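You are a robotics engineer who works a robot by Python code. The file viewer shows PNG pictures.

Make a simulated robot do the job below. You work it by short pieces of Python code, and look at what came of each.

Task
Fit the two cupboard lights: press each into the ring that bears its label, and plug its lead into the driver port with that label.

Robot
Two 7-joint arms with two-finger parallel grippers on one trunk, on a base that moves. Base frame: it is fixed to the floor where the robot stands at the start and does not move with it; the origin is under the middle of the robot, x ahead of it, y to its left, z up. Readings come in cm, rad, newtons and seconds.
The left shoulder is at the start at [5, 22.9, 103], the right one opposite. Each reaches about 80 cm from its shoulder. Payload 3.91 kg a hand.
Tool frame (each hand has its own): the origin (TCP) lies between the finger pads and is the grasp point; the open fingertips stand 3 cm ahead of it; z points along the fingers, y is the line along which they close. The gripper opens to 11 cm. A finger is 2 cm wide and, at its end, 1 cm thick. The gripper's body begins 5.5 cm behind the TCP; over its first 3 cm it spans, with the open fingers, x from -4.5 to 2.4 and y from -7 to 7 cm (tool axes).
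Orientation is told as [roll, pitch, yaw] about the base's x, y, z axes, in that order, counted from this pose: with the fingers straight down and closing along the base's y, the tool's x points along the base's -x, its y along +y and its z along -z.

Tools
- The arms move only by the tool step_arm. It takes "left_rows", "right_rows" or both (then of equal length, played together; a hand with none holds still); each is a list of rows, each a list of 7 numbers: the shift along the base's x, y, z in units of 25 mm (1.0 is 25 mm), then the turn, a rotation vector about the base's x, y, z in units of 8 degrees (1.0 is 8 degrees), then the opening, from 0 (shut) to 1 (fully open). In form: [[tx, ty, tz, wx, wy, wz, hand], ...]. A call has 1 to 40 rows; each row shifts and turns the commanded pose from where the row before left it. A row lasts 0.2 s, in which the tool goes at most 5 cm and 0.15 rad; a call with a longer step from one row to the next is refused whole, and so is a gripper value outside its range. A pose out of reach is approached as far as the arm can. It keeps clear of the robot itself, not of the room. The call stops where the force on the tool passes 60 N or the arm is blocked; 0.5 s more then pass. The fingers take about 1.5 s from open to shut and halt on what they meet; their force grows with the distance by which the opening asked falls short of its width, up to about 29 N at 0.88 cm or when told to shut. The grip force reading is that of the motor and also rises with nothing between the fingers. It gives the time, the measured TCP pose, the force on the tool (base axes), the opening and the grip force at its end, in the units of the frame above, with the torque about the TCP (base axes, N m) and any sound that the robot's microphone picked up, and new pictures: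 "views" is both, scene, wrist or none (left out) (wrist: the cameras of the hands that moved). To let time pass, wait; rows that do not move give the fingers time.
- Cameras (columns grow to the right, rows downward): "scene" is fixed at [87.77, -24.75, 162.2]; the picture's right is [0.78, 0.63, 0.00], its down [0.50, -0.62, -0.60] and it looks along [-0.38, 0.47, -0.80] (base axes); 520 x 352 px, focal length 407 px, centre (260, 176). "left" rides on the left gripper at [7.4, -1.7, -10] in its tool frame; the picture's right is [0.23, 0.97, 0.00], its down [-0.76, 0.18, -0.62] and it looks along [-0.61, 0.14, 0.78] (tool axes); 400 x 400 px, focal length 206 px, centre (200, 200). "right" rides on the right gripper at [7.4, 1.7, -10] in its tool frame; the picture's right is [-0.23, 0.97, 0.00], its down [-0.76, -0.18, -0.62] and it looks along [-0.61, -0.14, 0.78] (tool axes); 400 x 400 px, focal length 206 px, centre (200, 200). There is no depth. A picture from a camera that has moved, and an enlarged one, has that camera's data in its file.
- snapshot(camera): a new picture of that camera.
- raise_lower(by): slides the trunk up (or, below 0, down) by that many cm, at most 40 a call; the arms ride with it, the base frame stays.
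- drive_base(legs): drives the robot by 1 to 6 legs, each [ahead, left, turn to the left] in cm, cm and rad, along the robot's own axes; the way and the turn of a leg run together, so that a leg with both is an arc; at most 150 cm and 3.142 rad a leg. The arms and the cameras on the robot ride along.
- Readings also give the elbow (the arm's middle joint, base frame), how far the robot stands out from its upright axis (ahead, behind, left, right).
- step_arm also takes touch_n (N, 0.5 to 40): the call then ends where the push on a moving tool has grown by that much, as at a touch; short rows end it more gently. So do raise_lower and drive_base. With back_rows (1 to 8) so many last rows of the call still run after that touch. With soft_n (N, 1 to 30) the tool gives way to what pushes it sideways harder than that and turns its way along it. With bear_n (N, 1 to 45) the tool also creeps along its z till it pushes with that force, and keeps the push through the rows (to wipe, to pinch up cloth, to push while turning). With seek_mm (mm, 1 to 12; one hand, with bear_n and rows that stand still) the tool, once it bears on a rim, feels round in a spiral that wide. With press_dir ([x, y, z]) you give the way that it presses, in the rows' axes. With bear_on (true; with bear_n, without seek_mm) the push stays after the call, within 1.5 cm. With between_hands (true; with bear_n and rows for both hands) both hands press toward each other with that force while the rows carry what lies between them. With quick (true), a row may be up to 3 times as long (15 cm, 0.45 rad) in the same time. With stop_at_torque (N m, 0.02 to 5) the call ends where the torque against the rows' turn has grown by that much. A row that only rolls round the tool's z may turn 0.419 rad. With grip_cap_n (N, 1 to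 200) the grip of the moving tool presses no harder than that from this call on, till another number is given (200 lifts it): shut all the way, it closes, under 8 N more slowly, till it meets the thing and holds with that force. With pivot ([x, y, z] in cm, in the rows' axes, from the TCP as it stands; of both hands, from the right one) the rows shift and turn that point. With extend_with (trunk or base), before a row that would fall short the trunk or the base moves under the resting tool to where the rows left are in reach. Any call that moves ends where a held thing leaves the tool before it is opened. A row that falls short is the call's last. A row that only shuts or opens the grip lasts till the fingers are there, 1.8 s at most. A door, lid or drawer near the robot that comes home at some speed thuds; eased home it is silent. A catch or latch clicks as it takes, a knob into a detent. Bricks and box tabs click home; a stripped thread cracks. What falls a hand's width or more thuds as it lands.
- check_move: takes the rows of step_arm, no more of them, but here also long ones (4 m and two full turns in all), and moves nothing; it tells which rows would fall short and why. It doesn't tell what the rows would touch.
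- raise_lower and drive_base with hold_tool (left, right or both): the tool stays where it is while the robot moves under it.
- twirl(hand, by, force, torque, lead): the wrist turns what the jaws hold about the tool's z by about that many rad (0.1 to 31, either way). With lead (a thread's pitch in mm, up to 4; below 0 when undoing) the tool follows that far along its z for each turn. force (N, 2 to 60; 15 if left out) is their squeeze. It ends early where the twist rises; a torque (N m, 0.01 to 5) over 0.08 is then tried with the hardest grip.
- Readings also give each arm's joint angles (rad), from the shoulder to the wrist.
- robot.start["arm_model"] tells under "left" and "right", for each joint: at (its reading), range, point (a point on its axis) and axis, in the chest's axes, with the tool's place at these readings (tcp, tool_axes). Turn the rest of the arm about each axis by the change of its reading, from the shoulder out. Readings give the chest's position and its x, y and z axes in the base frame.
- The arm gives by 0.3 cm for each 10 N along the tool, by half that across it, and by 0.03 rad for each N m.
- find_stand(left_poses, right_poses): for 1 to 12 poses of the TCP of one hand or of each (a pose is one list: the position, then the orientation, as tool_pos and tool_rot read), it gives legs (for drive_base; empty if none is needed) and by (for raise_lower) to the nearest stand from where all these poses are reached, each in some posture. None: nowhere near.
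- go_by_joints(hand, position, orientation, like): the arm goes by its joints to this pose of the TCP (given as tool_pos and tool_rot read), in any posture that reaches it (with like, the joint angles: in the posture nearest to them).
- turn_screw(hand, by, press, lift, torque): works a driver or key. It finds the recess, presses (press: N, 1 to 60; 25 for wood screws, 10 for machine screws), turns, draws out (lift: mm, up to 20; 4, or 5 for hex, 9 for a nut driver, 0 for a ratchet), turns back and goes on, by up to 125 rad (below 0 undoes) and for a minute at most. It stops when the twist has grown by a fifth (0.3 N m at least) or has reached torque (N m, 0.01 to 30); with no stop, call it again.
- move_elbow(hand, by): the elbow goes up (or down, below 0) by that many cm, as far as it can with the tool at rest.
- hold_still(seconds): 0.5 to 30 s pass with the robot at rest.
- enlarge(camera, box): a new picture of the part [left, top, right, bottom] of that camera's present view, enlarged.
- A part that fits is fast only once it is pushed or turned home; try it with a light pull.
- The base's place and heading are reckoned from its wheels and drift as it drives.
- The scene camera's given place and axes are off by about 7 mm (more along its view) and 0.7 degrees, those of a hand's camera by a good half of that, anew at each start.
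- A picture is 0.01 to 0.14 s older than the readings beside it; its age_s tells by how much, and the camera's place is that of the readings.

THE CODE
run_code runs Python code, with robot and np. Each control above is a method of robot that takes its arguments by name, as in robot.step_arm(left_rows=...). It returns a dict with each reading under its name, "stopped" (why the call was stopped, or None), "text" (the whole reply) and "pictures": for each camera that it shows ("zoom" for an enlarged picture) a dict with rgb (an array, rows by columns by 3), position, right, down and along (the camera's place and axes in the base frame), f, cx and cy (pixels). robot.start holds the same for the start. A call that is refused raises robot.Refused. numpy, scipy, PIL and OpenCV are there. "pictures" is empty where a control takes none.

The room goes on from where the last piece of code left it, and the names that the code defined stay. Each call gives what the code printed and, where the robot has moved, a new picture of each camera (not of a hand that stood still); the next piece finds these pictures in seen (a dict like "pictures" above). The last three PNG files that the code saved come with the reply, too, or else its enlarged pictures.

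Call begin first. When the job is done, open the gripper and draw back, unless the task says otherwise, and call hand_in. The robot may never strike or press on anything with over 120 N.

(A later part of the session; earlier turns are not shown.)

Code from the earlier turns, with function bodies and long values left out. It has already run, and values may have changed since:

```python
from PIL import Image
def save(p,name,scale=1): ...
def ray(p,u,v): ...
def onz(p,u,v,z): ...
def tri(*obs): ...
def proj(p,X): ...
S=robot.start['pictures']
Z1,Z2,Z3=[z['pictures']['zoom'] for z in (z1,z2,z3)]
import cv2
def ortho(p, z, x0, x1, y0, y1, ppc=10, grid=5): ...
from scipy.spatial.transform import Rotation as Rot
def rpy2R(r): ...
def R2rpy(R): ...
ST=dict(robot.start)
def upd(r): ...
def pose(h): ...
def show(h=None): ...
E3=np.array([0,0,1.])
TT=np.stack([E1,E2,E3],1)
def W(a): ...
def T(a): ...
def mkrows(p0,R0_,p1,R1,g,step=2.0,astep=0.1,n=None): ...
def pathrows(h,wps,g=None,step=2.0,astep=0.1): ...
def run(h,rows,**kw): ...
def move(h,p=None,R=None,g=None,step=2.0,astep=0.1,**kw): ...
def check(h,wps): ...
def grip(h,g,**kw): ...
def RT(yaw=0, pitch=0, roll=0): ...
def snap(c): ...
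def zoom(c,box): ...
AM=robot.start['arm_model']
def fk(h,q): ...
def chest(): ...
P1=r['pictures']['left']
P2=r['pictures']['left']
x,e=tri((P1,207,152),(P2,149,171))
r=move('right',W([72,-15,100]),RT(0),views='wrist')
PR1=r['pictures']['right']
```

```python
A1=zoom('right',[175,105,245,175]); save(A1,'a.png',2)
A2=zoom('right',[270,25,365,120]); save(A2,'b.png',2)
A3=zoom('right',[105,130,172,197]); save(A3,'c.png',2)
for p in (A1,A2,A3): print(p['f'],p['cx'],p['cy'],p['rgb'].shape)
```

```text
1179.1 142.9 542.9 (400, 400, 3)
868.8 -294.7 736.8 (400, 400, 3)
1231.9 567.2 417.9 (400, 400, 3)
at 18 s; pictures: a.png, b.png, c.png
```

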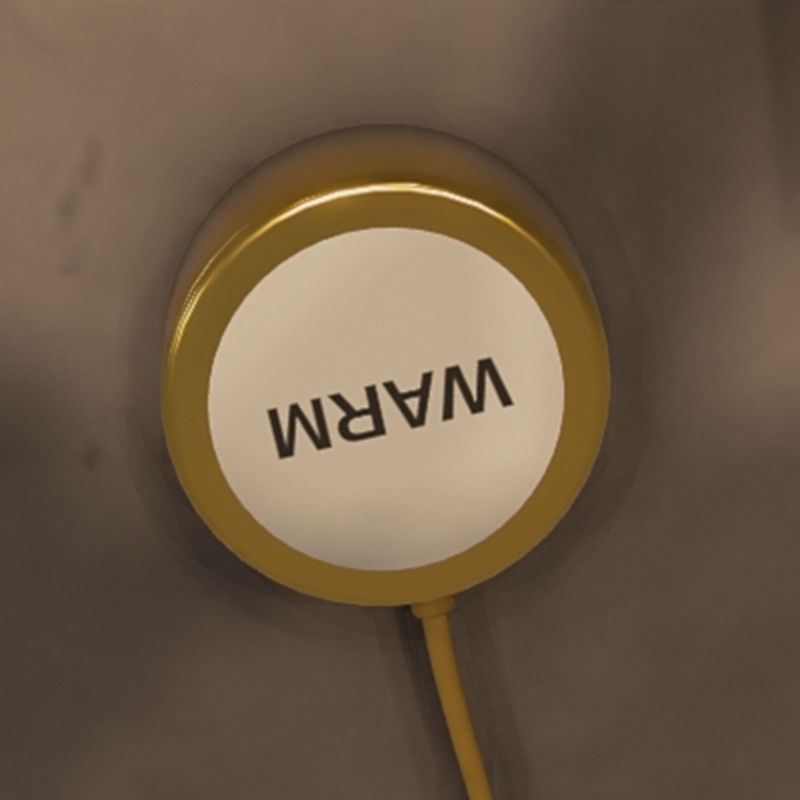

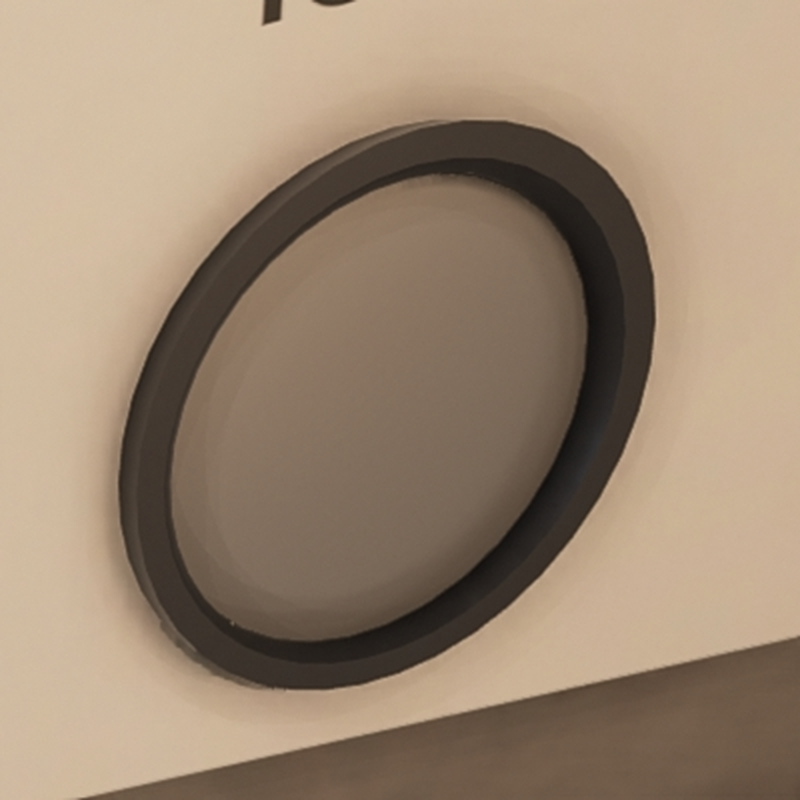

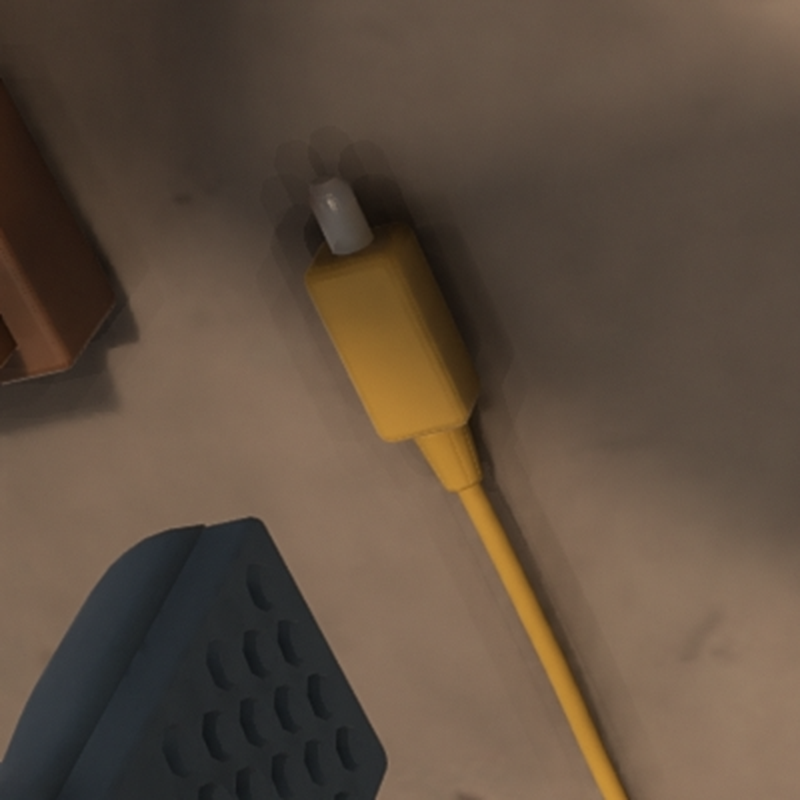

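```python
r=move('right',W([52,-24,110]),RT(0)); show('right')
r=upd(robot.drive_base(legs=[[0,-16,0]],touch_n=15))
print(r['stopped'],ST['robot x, y, heading'],T(np.array(ST['chest position'])),ST['stands out'])
show()
for p,R in [(W([52,10,108]),RT(0))]:
    check('left',[(p,R)])
```

```text
right pos [ 57.27  -2.35 110.02] rot [ 0.2 -0.1 22.2] F [0.3, 0.8, 0.1] M [-0.01, 0.0, 0.02] open 11.01 gf 0.0 elb [51.77, -29.71, 117.2] q [ 2.37  0.94 -1.66  1.88 -0.93  1.94 -2.1 ]
stopped: None t 21.0
None [22.67, -8.08, 0.39] [ 17.72 -16.43 103.07] [40.4, 29.5, 50.0, 53.2]
left pos [ 46.96  25.77 110.12] rot [ 0.2  0.1 23. ] F [0.6, 0.0, 0.7] M [-0.01, 0.0, -0.01] open 11.0 gf 0.2 elb [19.02, 36.26, 125.29] q [-0.33  2.4   0.85  1.84  2.42 -1.65  0.81]
right pos [ 63.49 -17.37 110.04] rot [ 0.  -0.1 22.3] F [-0.2, 0.4, 0.4] M [-0.03, 0.0, -0.03] open 11.01 gf 0.1 elb [58.02, -44.38, 117.1] q [ 2.37  0.94 -1.66  1.88 -0.93  1.94 -2.1 ]
stopped: None t 24.7
1 every row is in reach
at 25 s; pictures: scene, right, left
```

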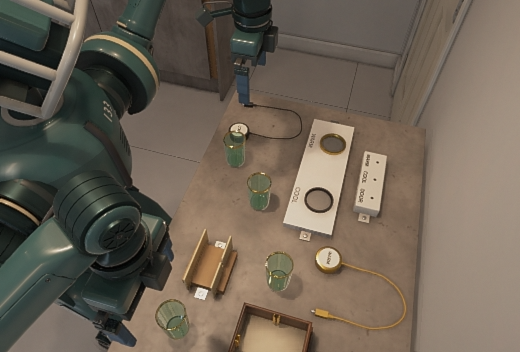

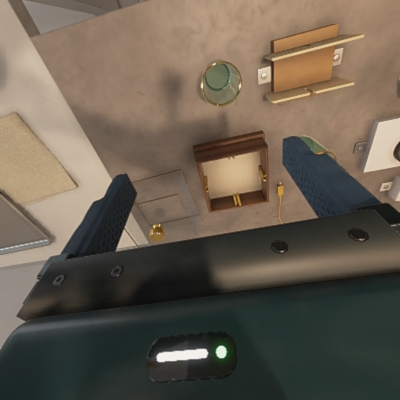

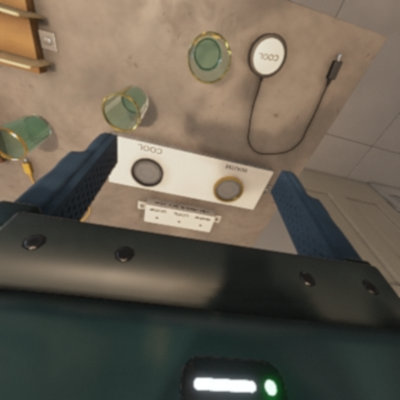

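```python
from scipy.optimize import least_squares
def ik(h,p,R,q0,w=0.02):
    c,C=chest(); pl=C.T@(np.array(p)-c); Rl=C.T@R
    rg=np.array(AM[h]['range']); q0=np.clip(q0,rg[:,0]+1e-3,rg[:,1]-1e-3)
    def f(q):
        a,b,_=fk(h,q); return np.r_[(a-pl)/10,Rot.from_matrix(b@Rl.T).as_rotvec(),w*0.1*(q-q0)]
    s=least_squares(f,q0,bounds=(rg[:,0],rg[:,1]))
    e=f(s.x); _,_,pts=fk(h,s.x)
    return s.x,np.linalg.norm(e[:3])*10,np.linalg.norm(e[3:6]),T(c+C@pts[3])
p,R=pose('left')
for q0 in ([2.4,0.9,-1.7,1.8,-0.9,1.9,1.5],[2.4,0.9,1.7,1.8,0.9,1.9,1.5],[2.4,0.9,-1.7,1.8,2.4,-1.7,0.8],[2.4,0.9,1.7,1.8,-2.4,-1.7,0.8]):
    print(ik('left',p,R,np.array(q0)))
```

```text
(array([ 2.89,  0.56, -2.57,  1.68, -0.47,  1.65,  3.  ]), np.float64(1.4121022626133872), np.float64(0.7159604902607347), array([ 31.07,  22.07, 128.59]))
(array([ 2.94, -0.4 ,  2.57,  1.76,  0.6 ,  1.64,  2.54]), np.float64(1.521823108753133), np.float64(0.25507651279334953), array([ 30.13,  -4.64, 131.1 ]))
(array([ 2.47,  0.87, -1.82,  1.84,  2.25, -1.85,  1.  ]), np.float64(1.4323655711345327e-06), np.float64(1.1483776606160398e-06), array([ 36.42,  28.88, 119.63]))
(array([ 2.94, -0.4 ,  2.57,  1.77, -2.54, -1.64, -0.61]), np.float64(1.5264579964689968), np.float64(0.25578118916781106), array([ 30.14,  -4.64, 131.1 ]))
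at 25 s; pictures: none, as the robot has not moved
```

```python
def swivel(h,p,R,dz=0,angs=range(0,181,15),verbose=True):
    # angle 0: elbow up, 90: elbow outward, 180: down
    c,C=chest(); c=c+[0,0,dz]; pl=C.T@(np.array(p)-c); Rl=C.T@R
    sh=np.array(AM[h]['point'][1]); wr=pl-19*Rl[:,2]; d=np.linalg.norm(wr-sh); u=(wr-sh)/d
    if d>61.1: print('too far',d); return
    a=(31.06**2-30.065**2+d*d)/(2*d); rr=np.sqrt(31.06**2-a*a)
    up=E3-u*u[2]; up/=np.linalg.norm(up); out=np.cross(up,u)*(1 if h=='left' else -1)
    q=np.array([2.47,0.87,-1.82,1.84,2.25,-1.85,1.0]) if h=='left' else np.array([2.37,0.94,-1.66,1.88,-0.93,1.94,-2.1])
    rg=np.array(AM[h]['range']); res=[]
    for an in angs:
        el=sh+a*u+rr*(np.cos(np.radians(an))*up+np.sin(np.radians(an))*out)
        def f(q):
            A,B,pts=fk(h,q); return np.r_[(A-pl)/10,Rot.from_matrix(B@Rl.T).as_rotvec(),(pts[3]-el)/10]
        q=least_squares(f,q).x
        ok=[]
        for sf in (0,1):
            for wf in (0,1):
                qq=q.copy()
                if sf: qq[0]+=np.pi; qq[1]=np.pi-qq[1]; qq[2]+=np.pi
                if wf: qq[4]+=np.pi; qq[5]=-qq[5]; qq[6]+=np.pi
                mid=rg.mean(1); qq=(qq-mid+np.pi)%(2*np.pi)-np.pi+mid
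                m=min((qq-rg[:,0]).min(),(rg[:,1]-qq).min())
                if m>0: ok.append((('N' if qq[0]>0.9 else 'F')+('+' if qq[5]>0 else '-'),round(m,2),qq))
        res.append((an,T(c+C@el),ok))
    if verbose: print('d=%.1f'%d,' | '.join(f"{an}(z{e[2]:.0f}):"+','.join(f'{k}{m}' for k,m,_ in ok) for an,e,ok in res if ok))
    return res
for n,p,R in [('coolpuck',[45,15,84],RT(0)),('coolring',[70,-.6,85.5],RT(0)),('warmpuck',[75,-15,84],RT(0)),('warmring',[70,17.5,85.5],RT(0)),('plugpick',[50,24,82.5],RT(0,-45)),('plugpick2',[50,24,82.5],RT(-45,-45)),('plugpick3',[50,24,82.5],RT(45,-45)),('insert',[80,10,87.5],RT(0,45))]:
    print(n); swivel('left',W(p),R,angs=range(15,136,15))
```

```text
coolpuck
d=23.9 30(z127):F-0.03,F+0.03 | 45(z123):F-0.04,F+0.04 | 60(z117):F-0.04,F+0.04 | 75(z110):F-0.04,F+0.04 | 90(z103):N-0.04,N+0.04 | 105(z96):F-0.04,F+0.04
coolring
d=47.9 45(z117):N-0.16,N+0.16 | 60(z113):N-0.41,N+0.41 | 75(z109):N-0.59,N+0.59 | 90(z104):N-0.41,N+0.41 | 105(z99):N-0.24,N+0.24 | 120(z94):N-0.06,N+0.06
warmpuck
d=56.5 30(z113):N-0.05,N+0.05 | 45(z111):N-0.28,N+0.28 | 60(z109):N-0.4,N+0.4 | 75(z106):N-0.44,N+0.44 | 90(z103):N-0.44,N+0.44 | 105(z100):N-0.32,N+0.32 | 120(z97):N-0.21,N+0.21 | 135(z95):N-0.12,N+0.12
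warmring
d=48.6 45(z117):F-0.09,F+0.09 | 60(z113):N-0.21,N+0.21,F-0.1,F+0.1 | 75(z109):N-0.57,N+0.34 | 90(z104):N-0.41,N+0.36 | 105(z99):N-0.24,N+0.24 | 120(z95):N-0.07,N+0.07
plugpick
d=44.9 30(z117):F-0.12 | 45(z114):F-0.23,F+0.11 | 60(z110):N-0.06,N+0.06,F-0.08,F+0.08 | 75(z105):N-0.02,N+0.02
plugpick2
d=38.3 30(z120):F-0.0 | 45(z116):F-0.2 | 60(z111):N-0.07,F-0.11
plugpick3
d=46.2 15(z118):F+0.1 | 30(z117):F-0.04,F+0.28 | 45(z113):F-0.24,F+0.4 | 60(z109):F-0.3,F+0.3 | 75(z105):N-0.25,N+0.25 | 90(z99):N-0.1,N+0.1
insert
d=44.1 45(z117):F-0.03,F+0.03 | 60(z113):N-0.25,N+0.25,F-0.05,F+0.05 | 75(z107):N-0.6,N+0.6 | 90(z102):N-0.85,N+0.64 | 105(z96):N-0.85,N+0.53 | 120(z91):N-0.71,N+0.41 | 135(z87):F-0.6,F+0.27
at 25 s; pictures: none, as the robot has not moved
```

```python
r=upd(robot.raise_lower(by=8)); show()
p=W([58,10,116]);R=RT(0)
q=ik('left',p,R,np.array([2.47,0.87,-1.82,1.84,2.25,-1.85,1.0]));print(q)
r=upd(robot.go_by_joints(hand='left',position=[float(x) for x in p],orientation=[float(x) for x in R2rpy(R)],like=[float(x) for x in q[0]]))
show('left')
```

```text
left pos [ 46.9   25.77 118.13] rot [ 0.2  0.1 23. ] F [0.0, -0.5, -0.1] M [-0.04, -0.02, 0.03] open 11.0 gf 0.1 elb [18.99, 36.33, 133.53] q [-0.33  2.4   0.85  1.84  2.42 -1.64  0.81]
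right pos [ 63.51 -17.29 117.98] rot [ 0.  -0.1 22.3] F [0.5, -0.1, -0.3] M [0.01, 0.0, 0.0] open 11.01 gf 0.1 elb [58.03, -44.7, 125.27] q [ 2.36  0.94 -1.66  1.88 -0.94  1.94 -2.1 ]
stopped: None t 26.2
(array([ 2.39,  0.9 , -1.88,  1.72,  2.12, -1.85,  0.82]), np.float64(4.9211069968219105e-06), np.float64(7.628299862210246e-07), array([ 37.21,  29.69, 125.83]))
left pos [ 49.84  31.35 115.89] rot [-0.3  0.  22.5] F [-0.4, 0.4, 0.2] M [0.01, 0.02, 0.01] open 11.0 gf 0.1 elb [22.4, 41.07, 126.55] q [ 2.46  0.89 -1.96  1.72  2.15 -1.81  0.79]
stopped: None t 32.2
at 32 s; pictures: scene, right, left
```

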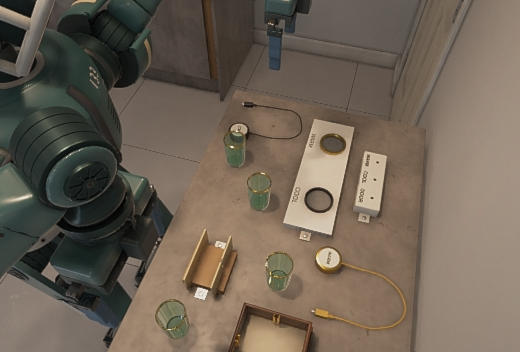

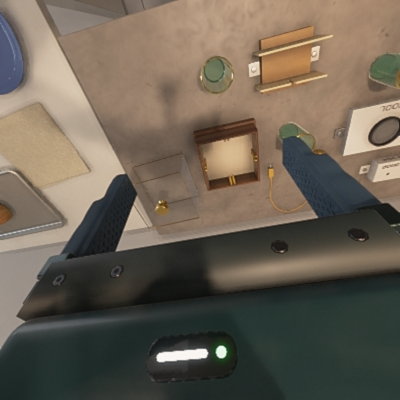

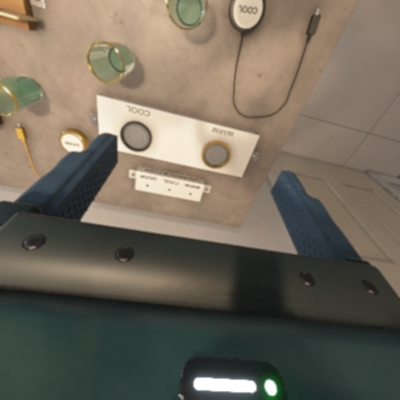

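```python
r=move('left',W([74,8,99]),RT(0),views='wrist'); show('left')
def zat(c,X,half=34,base=None):
    p=base or snap(c); u,v=proj(p,X)
    Wd,H=p['rgb'].shape[1],p['rgb'].shape[0]
    hx=half*Wd/H if c=='scene' else half
    u=np.clip(u,hx,Wd-hx); v=np.clip(v,half,H-half)
    return zoom(c,[u-hx,v-half,u+hx,v+half])
V1=r['pictures']['left']; save(V1,'a.png',2)
B1=zat('left',W([81.5,7.4,84]),60); save(B1,'b.png',2)
B2=zat('left',W([70,17.5,82.3]),50); save(B2,'c.png',2)
```

```text
left pos [65.43 35.5  99.17] rot [ 0.3  0.3 22.3] F [0.6, -0.4, 0.8] M [-0.02, 0.02, 0.05] open 11.0 gf 0.1 elb [35.8, 38.39, 120.61] q [ 1.97  0.58 -2.04  1.24  1.97 -1.47  0.56]
stopped: None t 35.1
at 35 s; pictures: scene, left, a.png, b.png, c.png
```

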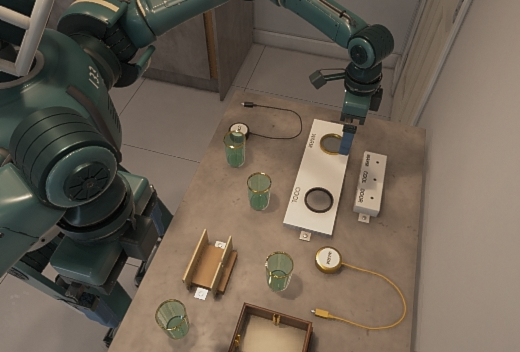

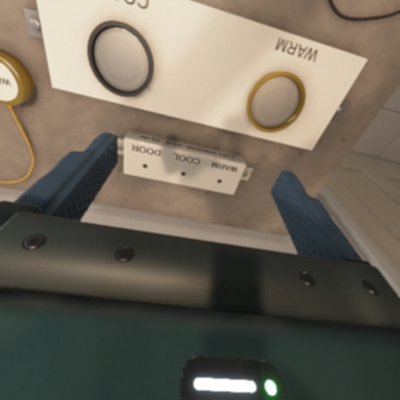

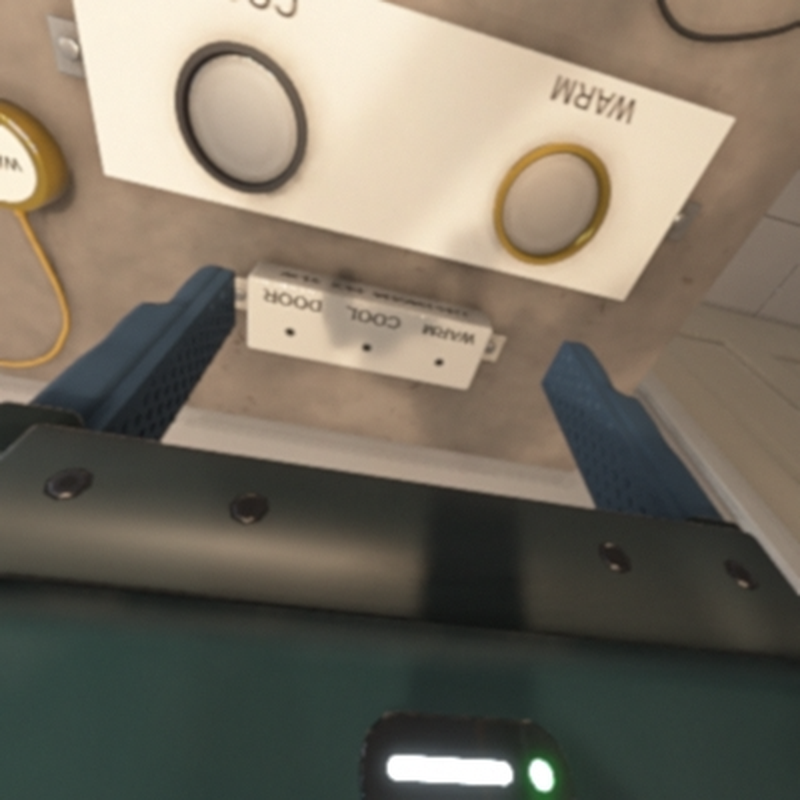

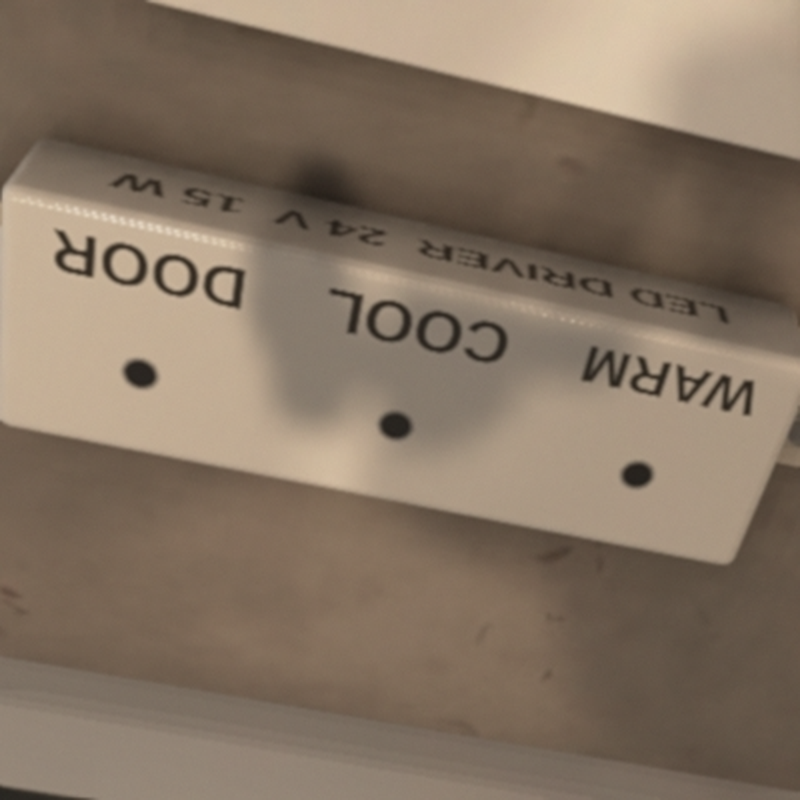

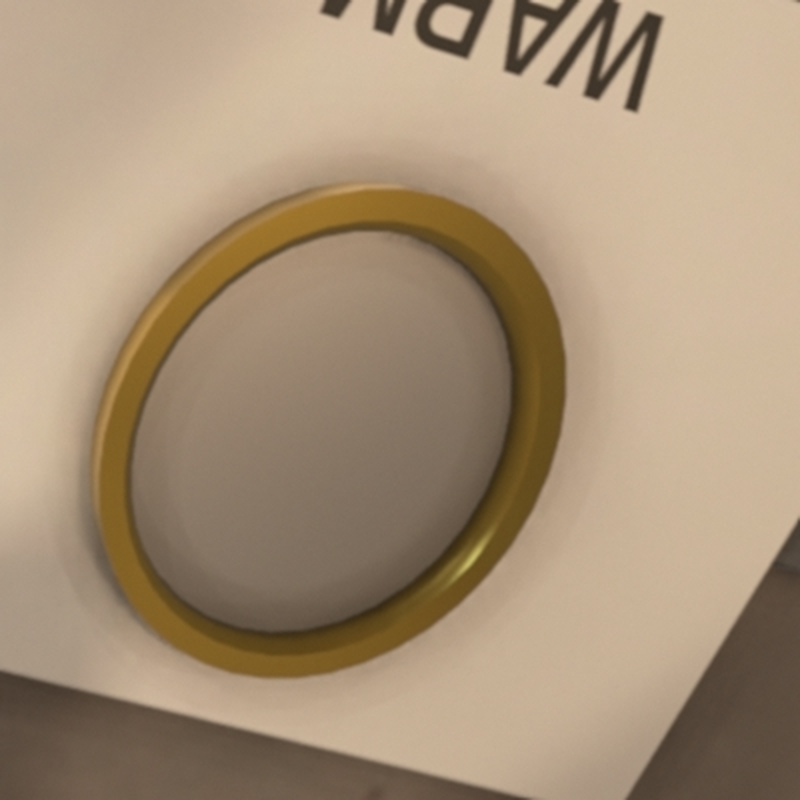

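```python
def rect(p,Xt,half,ppc=40):
    n=int(round(2*half*ppc)); r_,c_=np.mgrid[0:n,0:n]
    X=np.stack([Xt[0]+half-(r_+.5)/ppc,Xt[1]+half-(c_+.5)/ppc,np.full(r_.shape,Xt[2])],-1)@TT.T-p['position']
    zz=X@p['along']; u=p['cx']+p['f']*(X@p['right'])/zz; v=p['cy']+p['f']*(X@p['down'])/zz
    return cv2.remap(p['rgb'],(u-.5).astype(np.float32),(v-.5).astype(np.float32),cv2.INTER_CUBIC,borderMode=cv2.BORDER_REPLICATE)
FE={'pD':T(onz(B1,70,187,84)),'pC':T(onz(B1,198,213,84)),'pW':T(onz(B1,318,237,84)),
    'tW':T(onz(V1,296,50,81.8)),'cA':T(onz(V1,53,87,81.8)),'cB':T(onz(V1,312,150,81.8)),'cC':T(onz(V1,367,59,81.8))}
print(FE)
def visible(p,X):
    u,v=proj(p,X)
    if not(15<u<385 and 15<v<205+0.13*u-10): return False
    return True
VIEWS=[]
def survey(h='left'):
    base=snap(h); d={'pose':pose(h),'base':base,'z':{}}
    for k,X in FE.items():
        if visible(base,W(X)): d['z'][k]=zat(h,W(X),34,base)
    VIEWS.append(d); print(len(VIEWS)-1,list(d['z']))
survey()
for p,R in [([74,9,98],RT(55)),([76,9,98],RT(110)),([74,9,100],RT(0,15)),([73,8,98],RT(-55)),([73,8,98],RT(-110))]:
    r=move('left',W(p),R); show('left'); robot.hold_still(seconds=0.5); 
    if r['stopped']: break
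    survey()
Image.fromarray(np.vstack([np.hstack([v['base']['rgb'] for v in VIEWS[:3]]),np.hstack([v['base']['rgb'] for v in VIEWS[3:6]])])).save('a.png')
```

```text
{'pD': array([82.04,  2.07, 84.  ]), 'pC': array([82.09,  7.44, 84.  ]), 'pW': array([82.11, 12.76, 84.  ]), 'tW': array([65.45, 16.63, 81.8 ]), 'cA': array([75.17, -9.55, 81.8 ]), 'cB': array([75.42, 24.73, 81.8 ]), 'cC': array([64.4 , 24.69, 81.8 ])}
0 ['pD', 'pC', 'pW', 'tW', 'cA', 'cB', 'cC']
left pos [64.94 36.62 97.94] rot [-0.1 -0.2 77.5] F [0.6, -0.8, -0.1] M [-0.02, 0.01, 0.01] open 11.0 gf 0.1 elb [35.36, 38.32, 121.6] q [ 2.01  0.58 -2.16  1.25  2.02 -1.39  1.48]
stopped: None t 37.5
1 ['pD', 'pC', 'pW', 'tW', 'cB', 'cC']
left pos [66.75 37.21 98.03] rot [  0.3  -0.1 132.4] F [-0.7, -0.7, 0.6] M [-0.01, -0.02, -0.02] open 11.0 gf 0.0 elb [37.17, 37.62, 120.69] q [ 1.96  0.53 -2.13  1.13  2.03 -1.42  2.38]
stopped: None t 40.4
2 ['pC', 'pW', 'tW', 'cB']
left pos [ 65.04  36.58 100.02] rot [ -0.2 -15.   22.5] F [0.8, 0.5, -0.3] M [0.03, 0.02, 0.04] open 11.0 gf 0.0 elb [30.94, 41.39, 120.39] q [ 2.01  0.76 -2.    1.52  1.72 -1.27  0.71]
stopped: None t 45.3
3 ['pD', 'pC', 'pW', 'cA', 'cB']
left pos [64.39 35.22 97.87] rot [ -0.2  -0.2 -32.8] F [-0.5, 0.6, -0.1] M [-0.04, 0.02, 0.0] open 11.0 gf 0.1 elb [35.0, 39.85, 118.77] q [ 1.91  0.64 -1.94  1.31  1.88 -1.49 -0.36]
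stopped: None t 48.2
4 ['pD', 'pC', 'pW', 'cA']
left pos [64.46 35.25 98.07] rot [  0.    0.2 -87.7] F [-0.8, 0.1, 0.0] M [0.01, -0.02, 0.01] open 11.0 gf 0.0 elb [34.75, 40.2, 117.88] q [ 1.85  0.65 -1.86  1.31  1.81 -1.52 -1.3 ]
stopped: None t 51.0
5 ['pD', 'pC', 'pW', 'tW', 'cA']
at 51 s; pictures: scene, left, a.png
```

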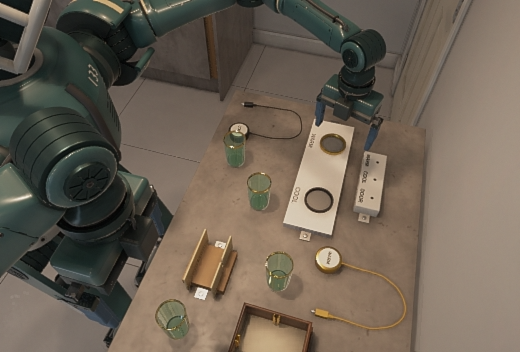

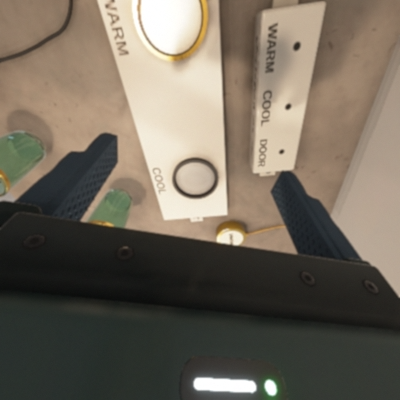

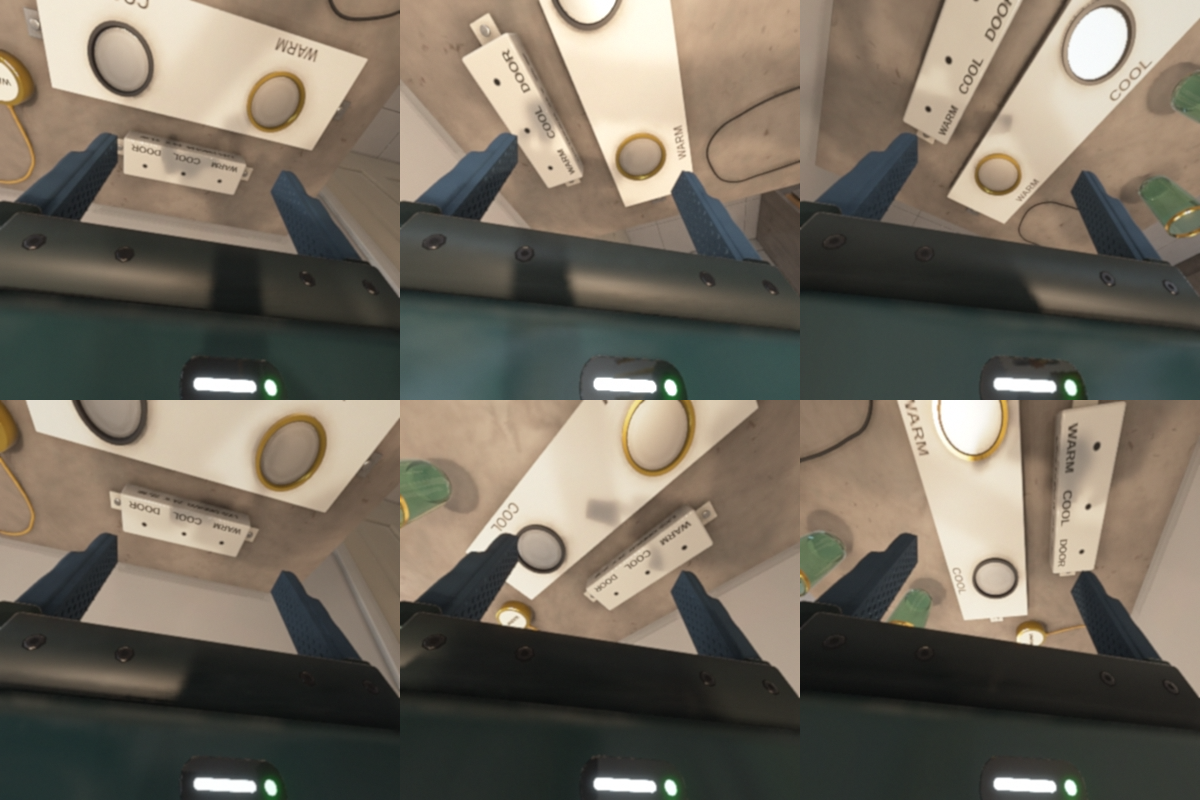

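```python
def gray(a): return cv2.cvtColor(a,cv2.COLOR_RGB2GRAY).astype(np.float32)
OBS=[]; tiles={}
for k,X in FE.items():
    ht=0.7 if k[0]=='p' else (1.0 if k[0]=='c' else 1.6); hs=ht+1.0
    tm=gray(rect(VIEWS[0]['z'][k],X,ht))
    row=[]
    for i,v in enumerate(VIEWS):
        if k not in v['z']: row.append(np.zeros((130,130,3),np.uint8)); continue
        p=v['z'][k]; im=rect(p,X,hs); sc_=cv2.matchTemplate(gray(im),tm,cv2.TM_CCOEFF_NORMED)
        a,b=np.unravel_index(sc_.argmax(),sc_.shape); s=sc_.max()
        Xm=X+np.array([1.0-a/40,1.0-b/40,0])
        uv=proj(p,W(Xm))
        im=im.copy(); cv2.drawMarker(im,(int(b+ht*40),int(a+ht*40)),(255,0,0),0,12,1); row.append(cv2.resize(im,(130,130)))
        print(k,i,round(float(s),2),Xm-X)
        if s>0.85: OBS.append((k,i,p,uv))
    tiles[k]=np.hstack(row)
Image.fromarray(np.vstack(list(tiles.values()))).save('a.png')
```

```text
pD 0 1.0 [0. 0. 0.]
pD 1 1.0 [ 0.38 -0.52  0.  ]
pD 3 0.99 [-0.38  0.23  0.  ]
pD 4 1.0 [0.   0.83 0.  ]
pD 5 1.0 [0.88 0.88 0.  ]
pC 0 1.0 [0. 0. 0.]
pC 1 0.92 [ 0.4  -0.52  0.  ]
pC 2 0.91 [ 1.   -0.48  0.  ]
pC 3 0.95 [-0.38  0.17  0.  ]
pC 4 0.96 [0.  0.8 0. ]
pC 5 0.93 [0.88 0.87 0.  ]
pW 0 1.0 [0. 0. 0.]
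pW 1 1.0 [ 0.38 -0.53  0.  ]
pW 2 0.97 [ 1.   -0.47  0.  ]
pW 3 1.0 [-0.4   0.12  0.  ]
pW 4 1.0 [0.  0.8 0. ]
pW 5 0.98 [0.88 0.9  0.  ]
tW 0 1.0 [0. 0. 0.]
tW 1 0.99 [ 0.17 -0.32  0.  ]
tW 2 0.97 [ 0.6 -0.4  0. ]
tW 5 0.98 [0.53 0.57 0.  ]
cA 0 1.0 [0. 0. 0.]
cA 3 1.0 [-0.17  0.15  0.  ]
cA 4 1.0 [0.   0.57 0.  ]
cA 5 1.0 [0.62 0.55 0.  ]
cB 0 1.0 [0. 0. 0.]
cB 1 1.0 [ 0.22 -0.35  0.  ]
cB 2 0.99 [ 0.6  -0.43  0.  ]
cB 3 1.0 [-0.28  0.02  0.  ]
cC 0 1.0 [0. 0. 0.]
cC 1 -0.09 [-0.25  1.    0.  ]
at 51 s; pictures: a.png
```

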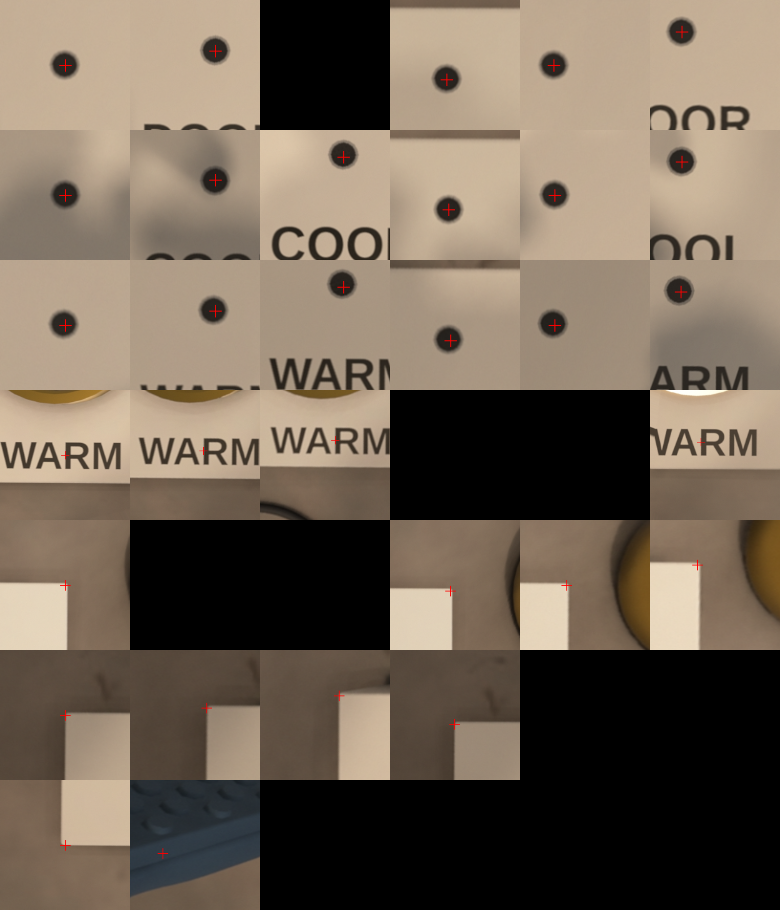

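```python
def port_uv(p,Xt,half=0.65):
    X=np.array(Xt,float)
    for it in range(3):
        g=gray(rect(p,X,half,80)); n=g.shape[0]
        lo=np.percentile(g,3); hi=np.percentile(g,45); m=g<lo+0.45*(hi-lo)
        nl,lab,st,ce=cv2.connectedComponentsWithStats(m.astype(np.uint8))
        j=1+np.argmin(np.linalg.norm(ce[1:]-n/2,axis=1)+1e3*(st[1:,4]<200))
        X=X+np.array([half-(ce[j][1]+.5)/80,half-(ce[j][0]+.5)/80,0])
    return proj(p,W(X)),2*np.sqrt(st[j,4]/np.pi)/80
OB=[]
for k,i,p,uv in OBS:
    if k=='cC': continue
    if k[0]=='p': uv,dia=port_uv(p,T(onz(p,*uv,84)))
    OB.append((k,i,p,uv))
print('dia',dia)
def corr(p,ps,cal,dp=None):
    # ps: tool pose; cal: 6 mount errors (tool axes)
    t,R=ps; q=dict(p); dR=Rot.from_rotvec(R@cal[3:6]).as_matrix()
    q['position']=np.array(p['position'])+R@cal[:3]
    for a in('right','down','along'): q[a]=dR@np.array(p[a])
    if dp is not None:
        dR=Rot.from_rotvec(dp[3:]).as_matrix(); q['position']=t+dR@(q['position']-t)+dp[:3]
        for a in('right','down','along'): q[a]=dR@q[a]
    return q
def bundle(OB,VIEWS,X0):
    keys=sorted({o[0] for o in OB}); nv=len(VIEWS)
    def f(x):
        cal=x[:6]; P=x[6:6+3*len(keys)].reshape(-1,3); D=x[6+3*len(keys):].reshape(nv,6); res=[]
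        for k,i,p,uv in OB:
            q=corr(p,VIEWS[i]['pose'],cal,D[i]); res+=list((proj(q,W(P[keys.index(k)]))-uv)/p['f']/0.0007)
        return np.r_[res,cal[:3]/0.3,cal[3:]/0.006,(D[:,:3]/0.05).ravel(),(D[:,3:]/0.002).ravel()]
    x0=np.r_[np.zeros(6),np.concatenate([X0[k] for k in keys]),np.zeros(6*nv)]
    s=least_squares(f,x0,x_scale='jac'); cov=np.linalg.inv(s.jac.T@s.jac); sd=np.sqrt(np.diag(cov))
    print('cost',2*s.cost,'n',len(OB)*2); print('cal',s.x[:3],np.degrees(s.x[3:6]),'sd',sd[:3],np.degrees(sd[3:6]))
    out={}
    for j,k in enumerate(keys): out[k]=s.x[6+3*j:9+3*j]; print(k,out[k],sd[6+3*j:9+3*j])
    D=s.x[6+3*len(keys):].reshape(nv,6); print(np.c_[D[:,:3],np.degrees(D[:,3:])])
    return s.x[:6],out,D
CAL={'right':np.zeros(6)}
CAL['left'],PT,DV=bundle(OB,VIEWS,FE)
```

```text
dia 0.6478974937479494
cost 21.960194105533837 n 58
cal [-0.37  0.02  0.22] [-0.02 -0.23  0.02] sd [0.12 0.08 0.22] [0.12 0.11 0.3 ]
cA [75.61 -9.58 81.47] [0.11 0.32 0.43]
cB [75.86 24.95 81.46] [0.1  0.29 0.44]
pC [83.15  7.58 82.75] [0.17 0.06 0.42]
pD [83.11  1.97 82.74] [0.17 0.13 0.42]
pW [83.2  13.18 82.75] [0.17 0.09 0.42]
tW [65.81 16.76 81.5 ] [0.14 0.15 0.43]
[[-0.08  0.02  0.06 -0.03  0.11  0.04]
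 [-0.04  0.02 -0.05 -0.01  0.03  0.1 ]
 [ 0.05  0.01  0.04  0.03 -0.03  0.  ]
 [ 0.03 -0.04  0.02  0.03 -0.03 -0.11]
 [ 0.07 -0.02  0.    0.   -0.1  -0.01]
 [-0.03  0.   -0.06 -0.03  0.03 -0.03]]
at 51 s; pictures: none, as the robot has not moved
```

```python
FE0=dict(FE)
FE.pop('cC')
for k in PT: FE[k]=PT[k].copy()
FE['rW']=np.array([70.6,17.0,82.0]);FE['rC']=np.array([70.5,-1.,82.0]);FE['wp']=np.array([75.3,-15,82.2])
def survey(h='left'):
    base=snap(h); d={'pose':pose(h),'base':base,'z':{}}
    for k,X in FE.items():
        if visible(base,W(X)):
            half=34 if k[0] in 'pct' else max(34,base['f']*4.8/((W(X)-base['position'])@base['along']))
            d['z'][k]=zat(h,W(X),half,base)
    VIEWS.append(d); print(len(VIEWS)-1,list(d['z']))
for p,R in [([73,21,98],RT(-15)),([77,8,91],RT(0)),([72,6,108],RT(0)),([71,-6,99],RT(0)),([73,-13,98],RT(0))]:
    r=move('left',W(p),R); show('left')
    if r['stopped']: break
    upd(robot.hold_still(seconds=0.5)); survey()
Image.fromarray(np.hstack([v['base']['rgb'] for v in VIEWS[6:]][:5])).save('a.png')
```

```text
left pos [59.46 47.07 98.04] rot [-0.1  0.1  7.6] F [-0.3, 0.8, 0.4] M [-0.02, 0.02, 0.01] open 11.0 gf 0.0 elb [29.83, 42.18, 117.93] q [ 1.93  0.83 -2.    1.19  1.85 -1.52  0.04]
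stopped: None t 55.3
6 ['pD', 'pC', 'pW', 'tW', 'cB', 'rW']
left pos [68.18 36.83 90.98] rot [ 0.4  0.1 22.5] F [0.3, 0.1, -0.4] M [-0.03, -0.03, -0.01] open 11.0 gf 0.1 elb [38.49, 37.52, 116.09] q [ 1.77  0.51 -2.02  1.08  1.89 -1.36  0.49]
stopped: None t 57.7
7 ['pD', 'pC', 'pW', 'cB', 'rW', 'rC']
left pos [ 64.25  32.84 108.18] rot [-0.1 -0.3 22.4] F [-0.7, 0.0, -0.2] M [-0.01, -0.02, -0.01] open 11.0 gf 0.1 elb [34.63, 37.9, 123.82] q [ 2.09  0.58 -1.92  1.26  1.99 -1.65  0.62]
stopped: None t 60.5
8 ['pD', 'pC', 'pW', 'tW', 'cA', 'cB', 'rW', 'rC', 'wp']
left pos [68.13 21.49 98.83] rot [ 0.  -0.2 22.4] F [-0.6, 0.2, 0.1] M [-0.03, -0.01, 0.01] open 11.0 gf 0.1 elb [41.06, 33.62, 120.48] q [ 1.94  0.36 -1.94  1.32  1.97 -1.44  0.87]
stopped: None t 62.9
9 ['pD', 'pC', 'pW', 'cA', 'cB', 'rW', 'rC', 'wp']
left pos [72.22 15.96 97.9 ] rot [-0.2  0.5 22.5] F [-0.6, 0.2, 0.6] M [0.01, -0.01, -0.03] open 11.0 gf 0.1 elb [45.19, 27.89, 119.56] q [ 1.87  0.14 -1.92  1.09  1.99 -1.45  0.87]
stopped: None t 64.7
10 ['pD', 'pC', 'pW', 'cA', 'rC', 'wp']
at 65 s; pictures: scene, left, a.png
```

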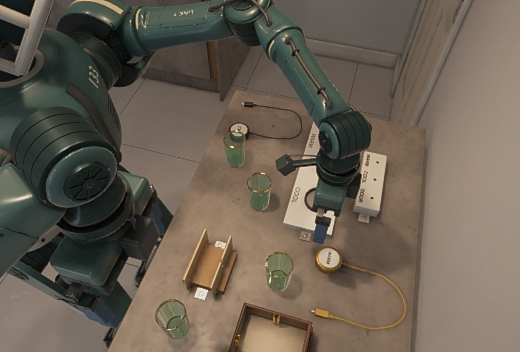

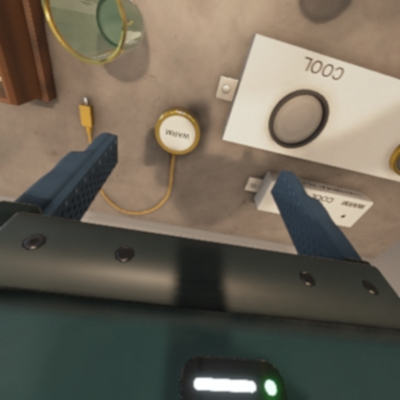

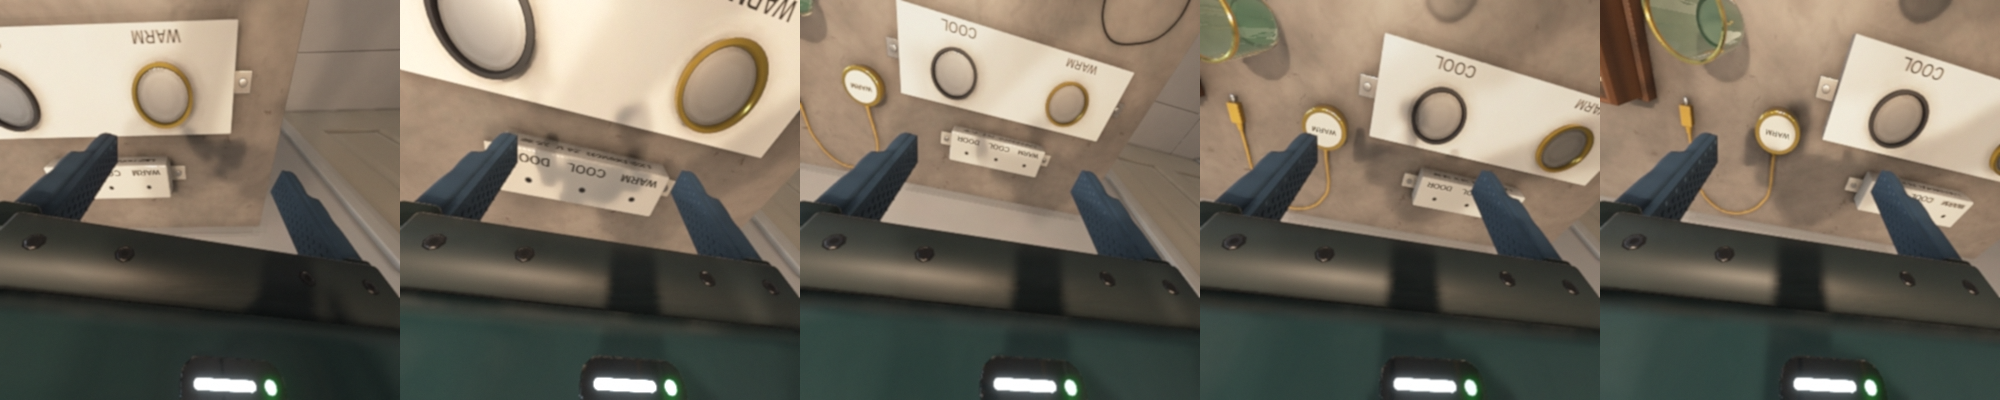

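```python
def cv_(i,k,useD=False):
    v=VIEWS[i]; return corr(v['z'][k],v['pose'],CAL['left'],DV[i] if useD else None)
def match(k,i,ref=0):
    X=PT[k]; ht=0.55 if k[0]=='p' else (1.0 if k[0]=='c' else 1.6); m=0.6
    tm=gray(rect(cv_(ref,k,True),X,ht)); q=cv_(i,k); s=cv2.matchTemplate(gray(rect(q,X,ht+m)),tm,cv2.TM_CCOEFF_NORMED)
    a,b=np.unravel_index(s.argmax(),s.shape); Xm=X+np.array([m-a/40,m-b/40,0])
    return s.max(),Xm,q
OB2=list(OB)
for i in range(6,len(VIEWS)):
    for k in VIEWS[i]['z']:
        if k not in PT: continue
        s,Xm,q=match(k,i); print(i,k,round(float(s),2),Xm-PT[k])
        if s>0.9:
            uv=port_uv(q,Xm)[0] if k[0]=='p' else proj(q,W(Xm))
            OB2.append((k,i,VIEWS[i]['z'][k],uv))
CAL['left'],PT,DV=bundle(OB2,VIEWS,PT)
def gridrect(p,X,half,ppc=50,step=1):
    im=rect(p,X,half,ppc).copy(); ov=im.copy(); n=im.shape[0]
    xs=np.arange(np.ceil((X[0]-half)/step)*step,X[0]+half,step); ys=np.arange(np.ceil((X[1]-half)/step)*step,X[1]+half,step)
    for x in xs: rr=int((X[0]+half-x)*ppc); cv2.line(ov,(0,rr),(n,rr),(0,255,255),1)
    for y in ys: cc=int((X[1]+half-y)*ppc); cv2.line(ov,(cc,0),(cc,n),(0,255,255),1)
    im=cv2.addWeighted(im,0.8,ov,0.2,0)
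    for x in xs: cv2.putText(im,f'{x:g}',(1,int((X[0]+half-x)*ppc)-2),0,0.35,(255,255,0),1)
    for y in ys: cv2.putText(im,f'{y:g}',(int((X[1]+half-y)*ppc)+2,10),0,0.35,(255,255,0),1)
    return im
zt=PT['cA'][2]
rows=[np.hstack([gridrect(cv_(i,'rW',True),[70.6,17,zt+.6],4.2) for i in (6,8,9)]),
      np.hstack([gridrect(cv_(i,'rC',True),[70.5,-1,zt+.6],4.2) for i in (8,9,10)]),
      np.hstack([gridrect(cv_(i,'wp',True),[75.3,-15,zt+.6],4.2) for i in (8,9,10)])]
Image.fromarray(np.vstack(rows)).save('a.png')
```

```text
6 pD 0.47 [0.17 0.07 0.  ]
6 pC 0.97 [ 0.05 -0.17  0.  ]
6 pW 1.0 [ 0.05 -0.2   0.  ]
6 tW 0.98 [ 0.15 -0.23  0.  ]
6 cB 0.98 [ 0.1  -0.25  0.  ]
7 pD 1.0 [ 0.2  -0.08  0.  ]
7 pC 0.98 [ 0.2  -0.03  0.  ]
7 pW 0.99 [0.2  0.07 0.  ]
7 cB 1.0 [0.08 0.18 0.  ]
8 pD 1.0 [0.08 0.25 0.  ]
8 pC 0.97 [0.1  0.25 0.  ]
8 pW 1.0 [0.1  0.25 0.  ]
8 tW 0.99 [0.12 0.25 0.  ]
8 cA 1.0 [0.08 0.28 0.  ]
8 cB 1.0 [0.12 0.25 0.  ]
9 pD 1.0 [0.03 0.32 0.  ]
9 pC 0.97 [0.03 0.33 0.  ]
9 pW 0.47 [-0.6  -0.28  0.  ]
9 cA 0.98 [0.  0.3 0. ]
9 cB 0.99 [0.03 0.38 0.  ]
10 pD 0.35 [-0.6   0.32  0.  ]
10 pC 0.35 [-0.3  -0.17  0.  ]
10 pW 0.94 [0.05 0.6  0.  ]
10 cA 0.98 [0.  0.5 0. ]
cost 46.15869348900669 n 98
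cal [-0.45  0.14  0.44] [ 0.11 -0.29  0.29] sd [0.05 0.04 0.19] [0.08 0.09 0.12]
cA [75.51 -9.24 81.8 ] [0.05 0.04 0.2 ]
cB [75.9  24.61 81.8 ] [0.05 0.05 0.2 ]
pC [82.97  7.57 83.07] [0.03 0.03 0.2 ]
pD [82.91  2.08 83.07] [0.04 0.04 0.2 ]
pW [83.04 13.06 83.07] [0.04 0.03 0.2 ]
tW [66.03 16.64 81.84] [0.04 0.04 0.2 ]
[[-0.07  0.05  0.05  0.01  0.09  0.03]
 [-0.03  0.05 -0.04  0.01  0.03  0.1 ]
 [ 0.02  0.02  0.03  0.01  0.01  0.03]
 [ 0.05 -0.03  0.02  0.02 -0.06 -0.1 ]
 [ 0.1   0.    0.02  0.05 -0.15 -0.02]
 [-0.01  0.02 -0.04 -0.04 -0.03 -0.03]
 [-0.03 -0.    0.09 -0.03 -0.04 -0.01]
 [-0.05  0.   -0.04  0.01  0.07 -0.05]
 [ 0.   -0.07 -0.09 -0.19  0.01  0.02]
 [ 0.01  0.01  0.01  0.02 -0.02  0.01]
 [ 0.   -0.04 -0.01 -0.06 -0.   -0.02]]
at 65 s; pictures: a.png
```

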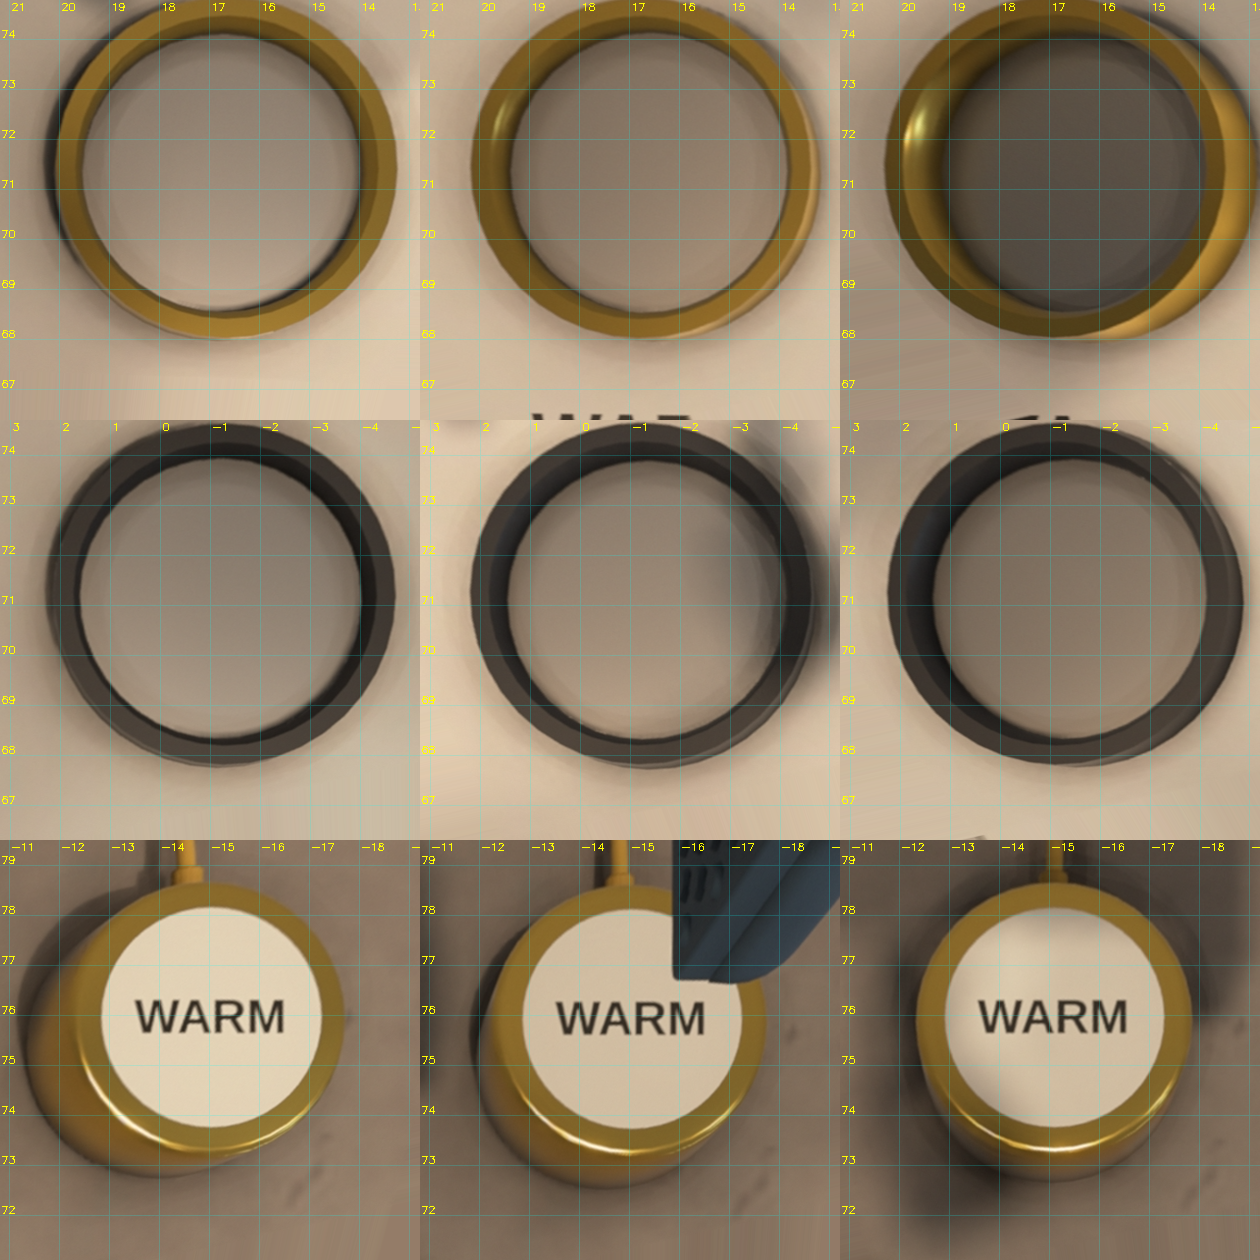

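```python
RING={'W':np.array([71.5,16.73,82.4]),'C':np.array([71.25,-1.23,82.4])}
def cam(h,box=None,X=None,half=34):
    p=snap(h)
    if X is not None: p=zat(h,W(X),half,p)
    elif box is not None: p=zoom(h,box)
    return p if h=='scene' else corr(p,pose(h),CAL[h])
check('left',[(W([60,10,102]),RT(-25)),(W([46,15.5,98]),RT(-50)),(W([46,15.5,84]),RT(-50))])
r=run('left',pathrows('left',[(W([60,10,102]),RT(-25)),(W([46,15.5,98]),RT(-50))])); show('left')
upd(robot.hold_still(seconds=0.5))
C1=cam('left'); C2=cam('left',X=[45.7,15.4,82.4],half=45)
Image.fromarray(gridrect(C2,[45.7,15.4,82.4],4.2,80)).save('a.png')
Image.fromarray(gridrect(C1,[52,15,80.3],18,22,2)).save('b.png')
```

```text
13 every row is in reach
left pos [36.58 31.54 98.2 ] rot [  0.4  -0.2 -27.5] F [0.4, -0.3, -0.4] M [-0.01, 0.0, 0.02] open 11.0 gf 0.0 elb [9.71, 44.62, 112.27] q [ 2.2   1.52 -1.94  2.41  1.78 -1.71  0.03]
stopped: None t 70.0
at 70 s; pictures: scene, left, a.png, b.png
```

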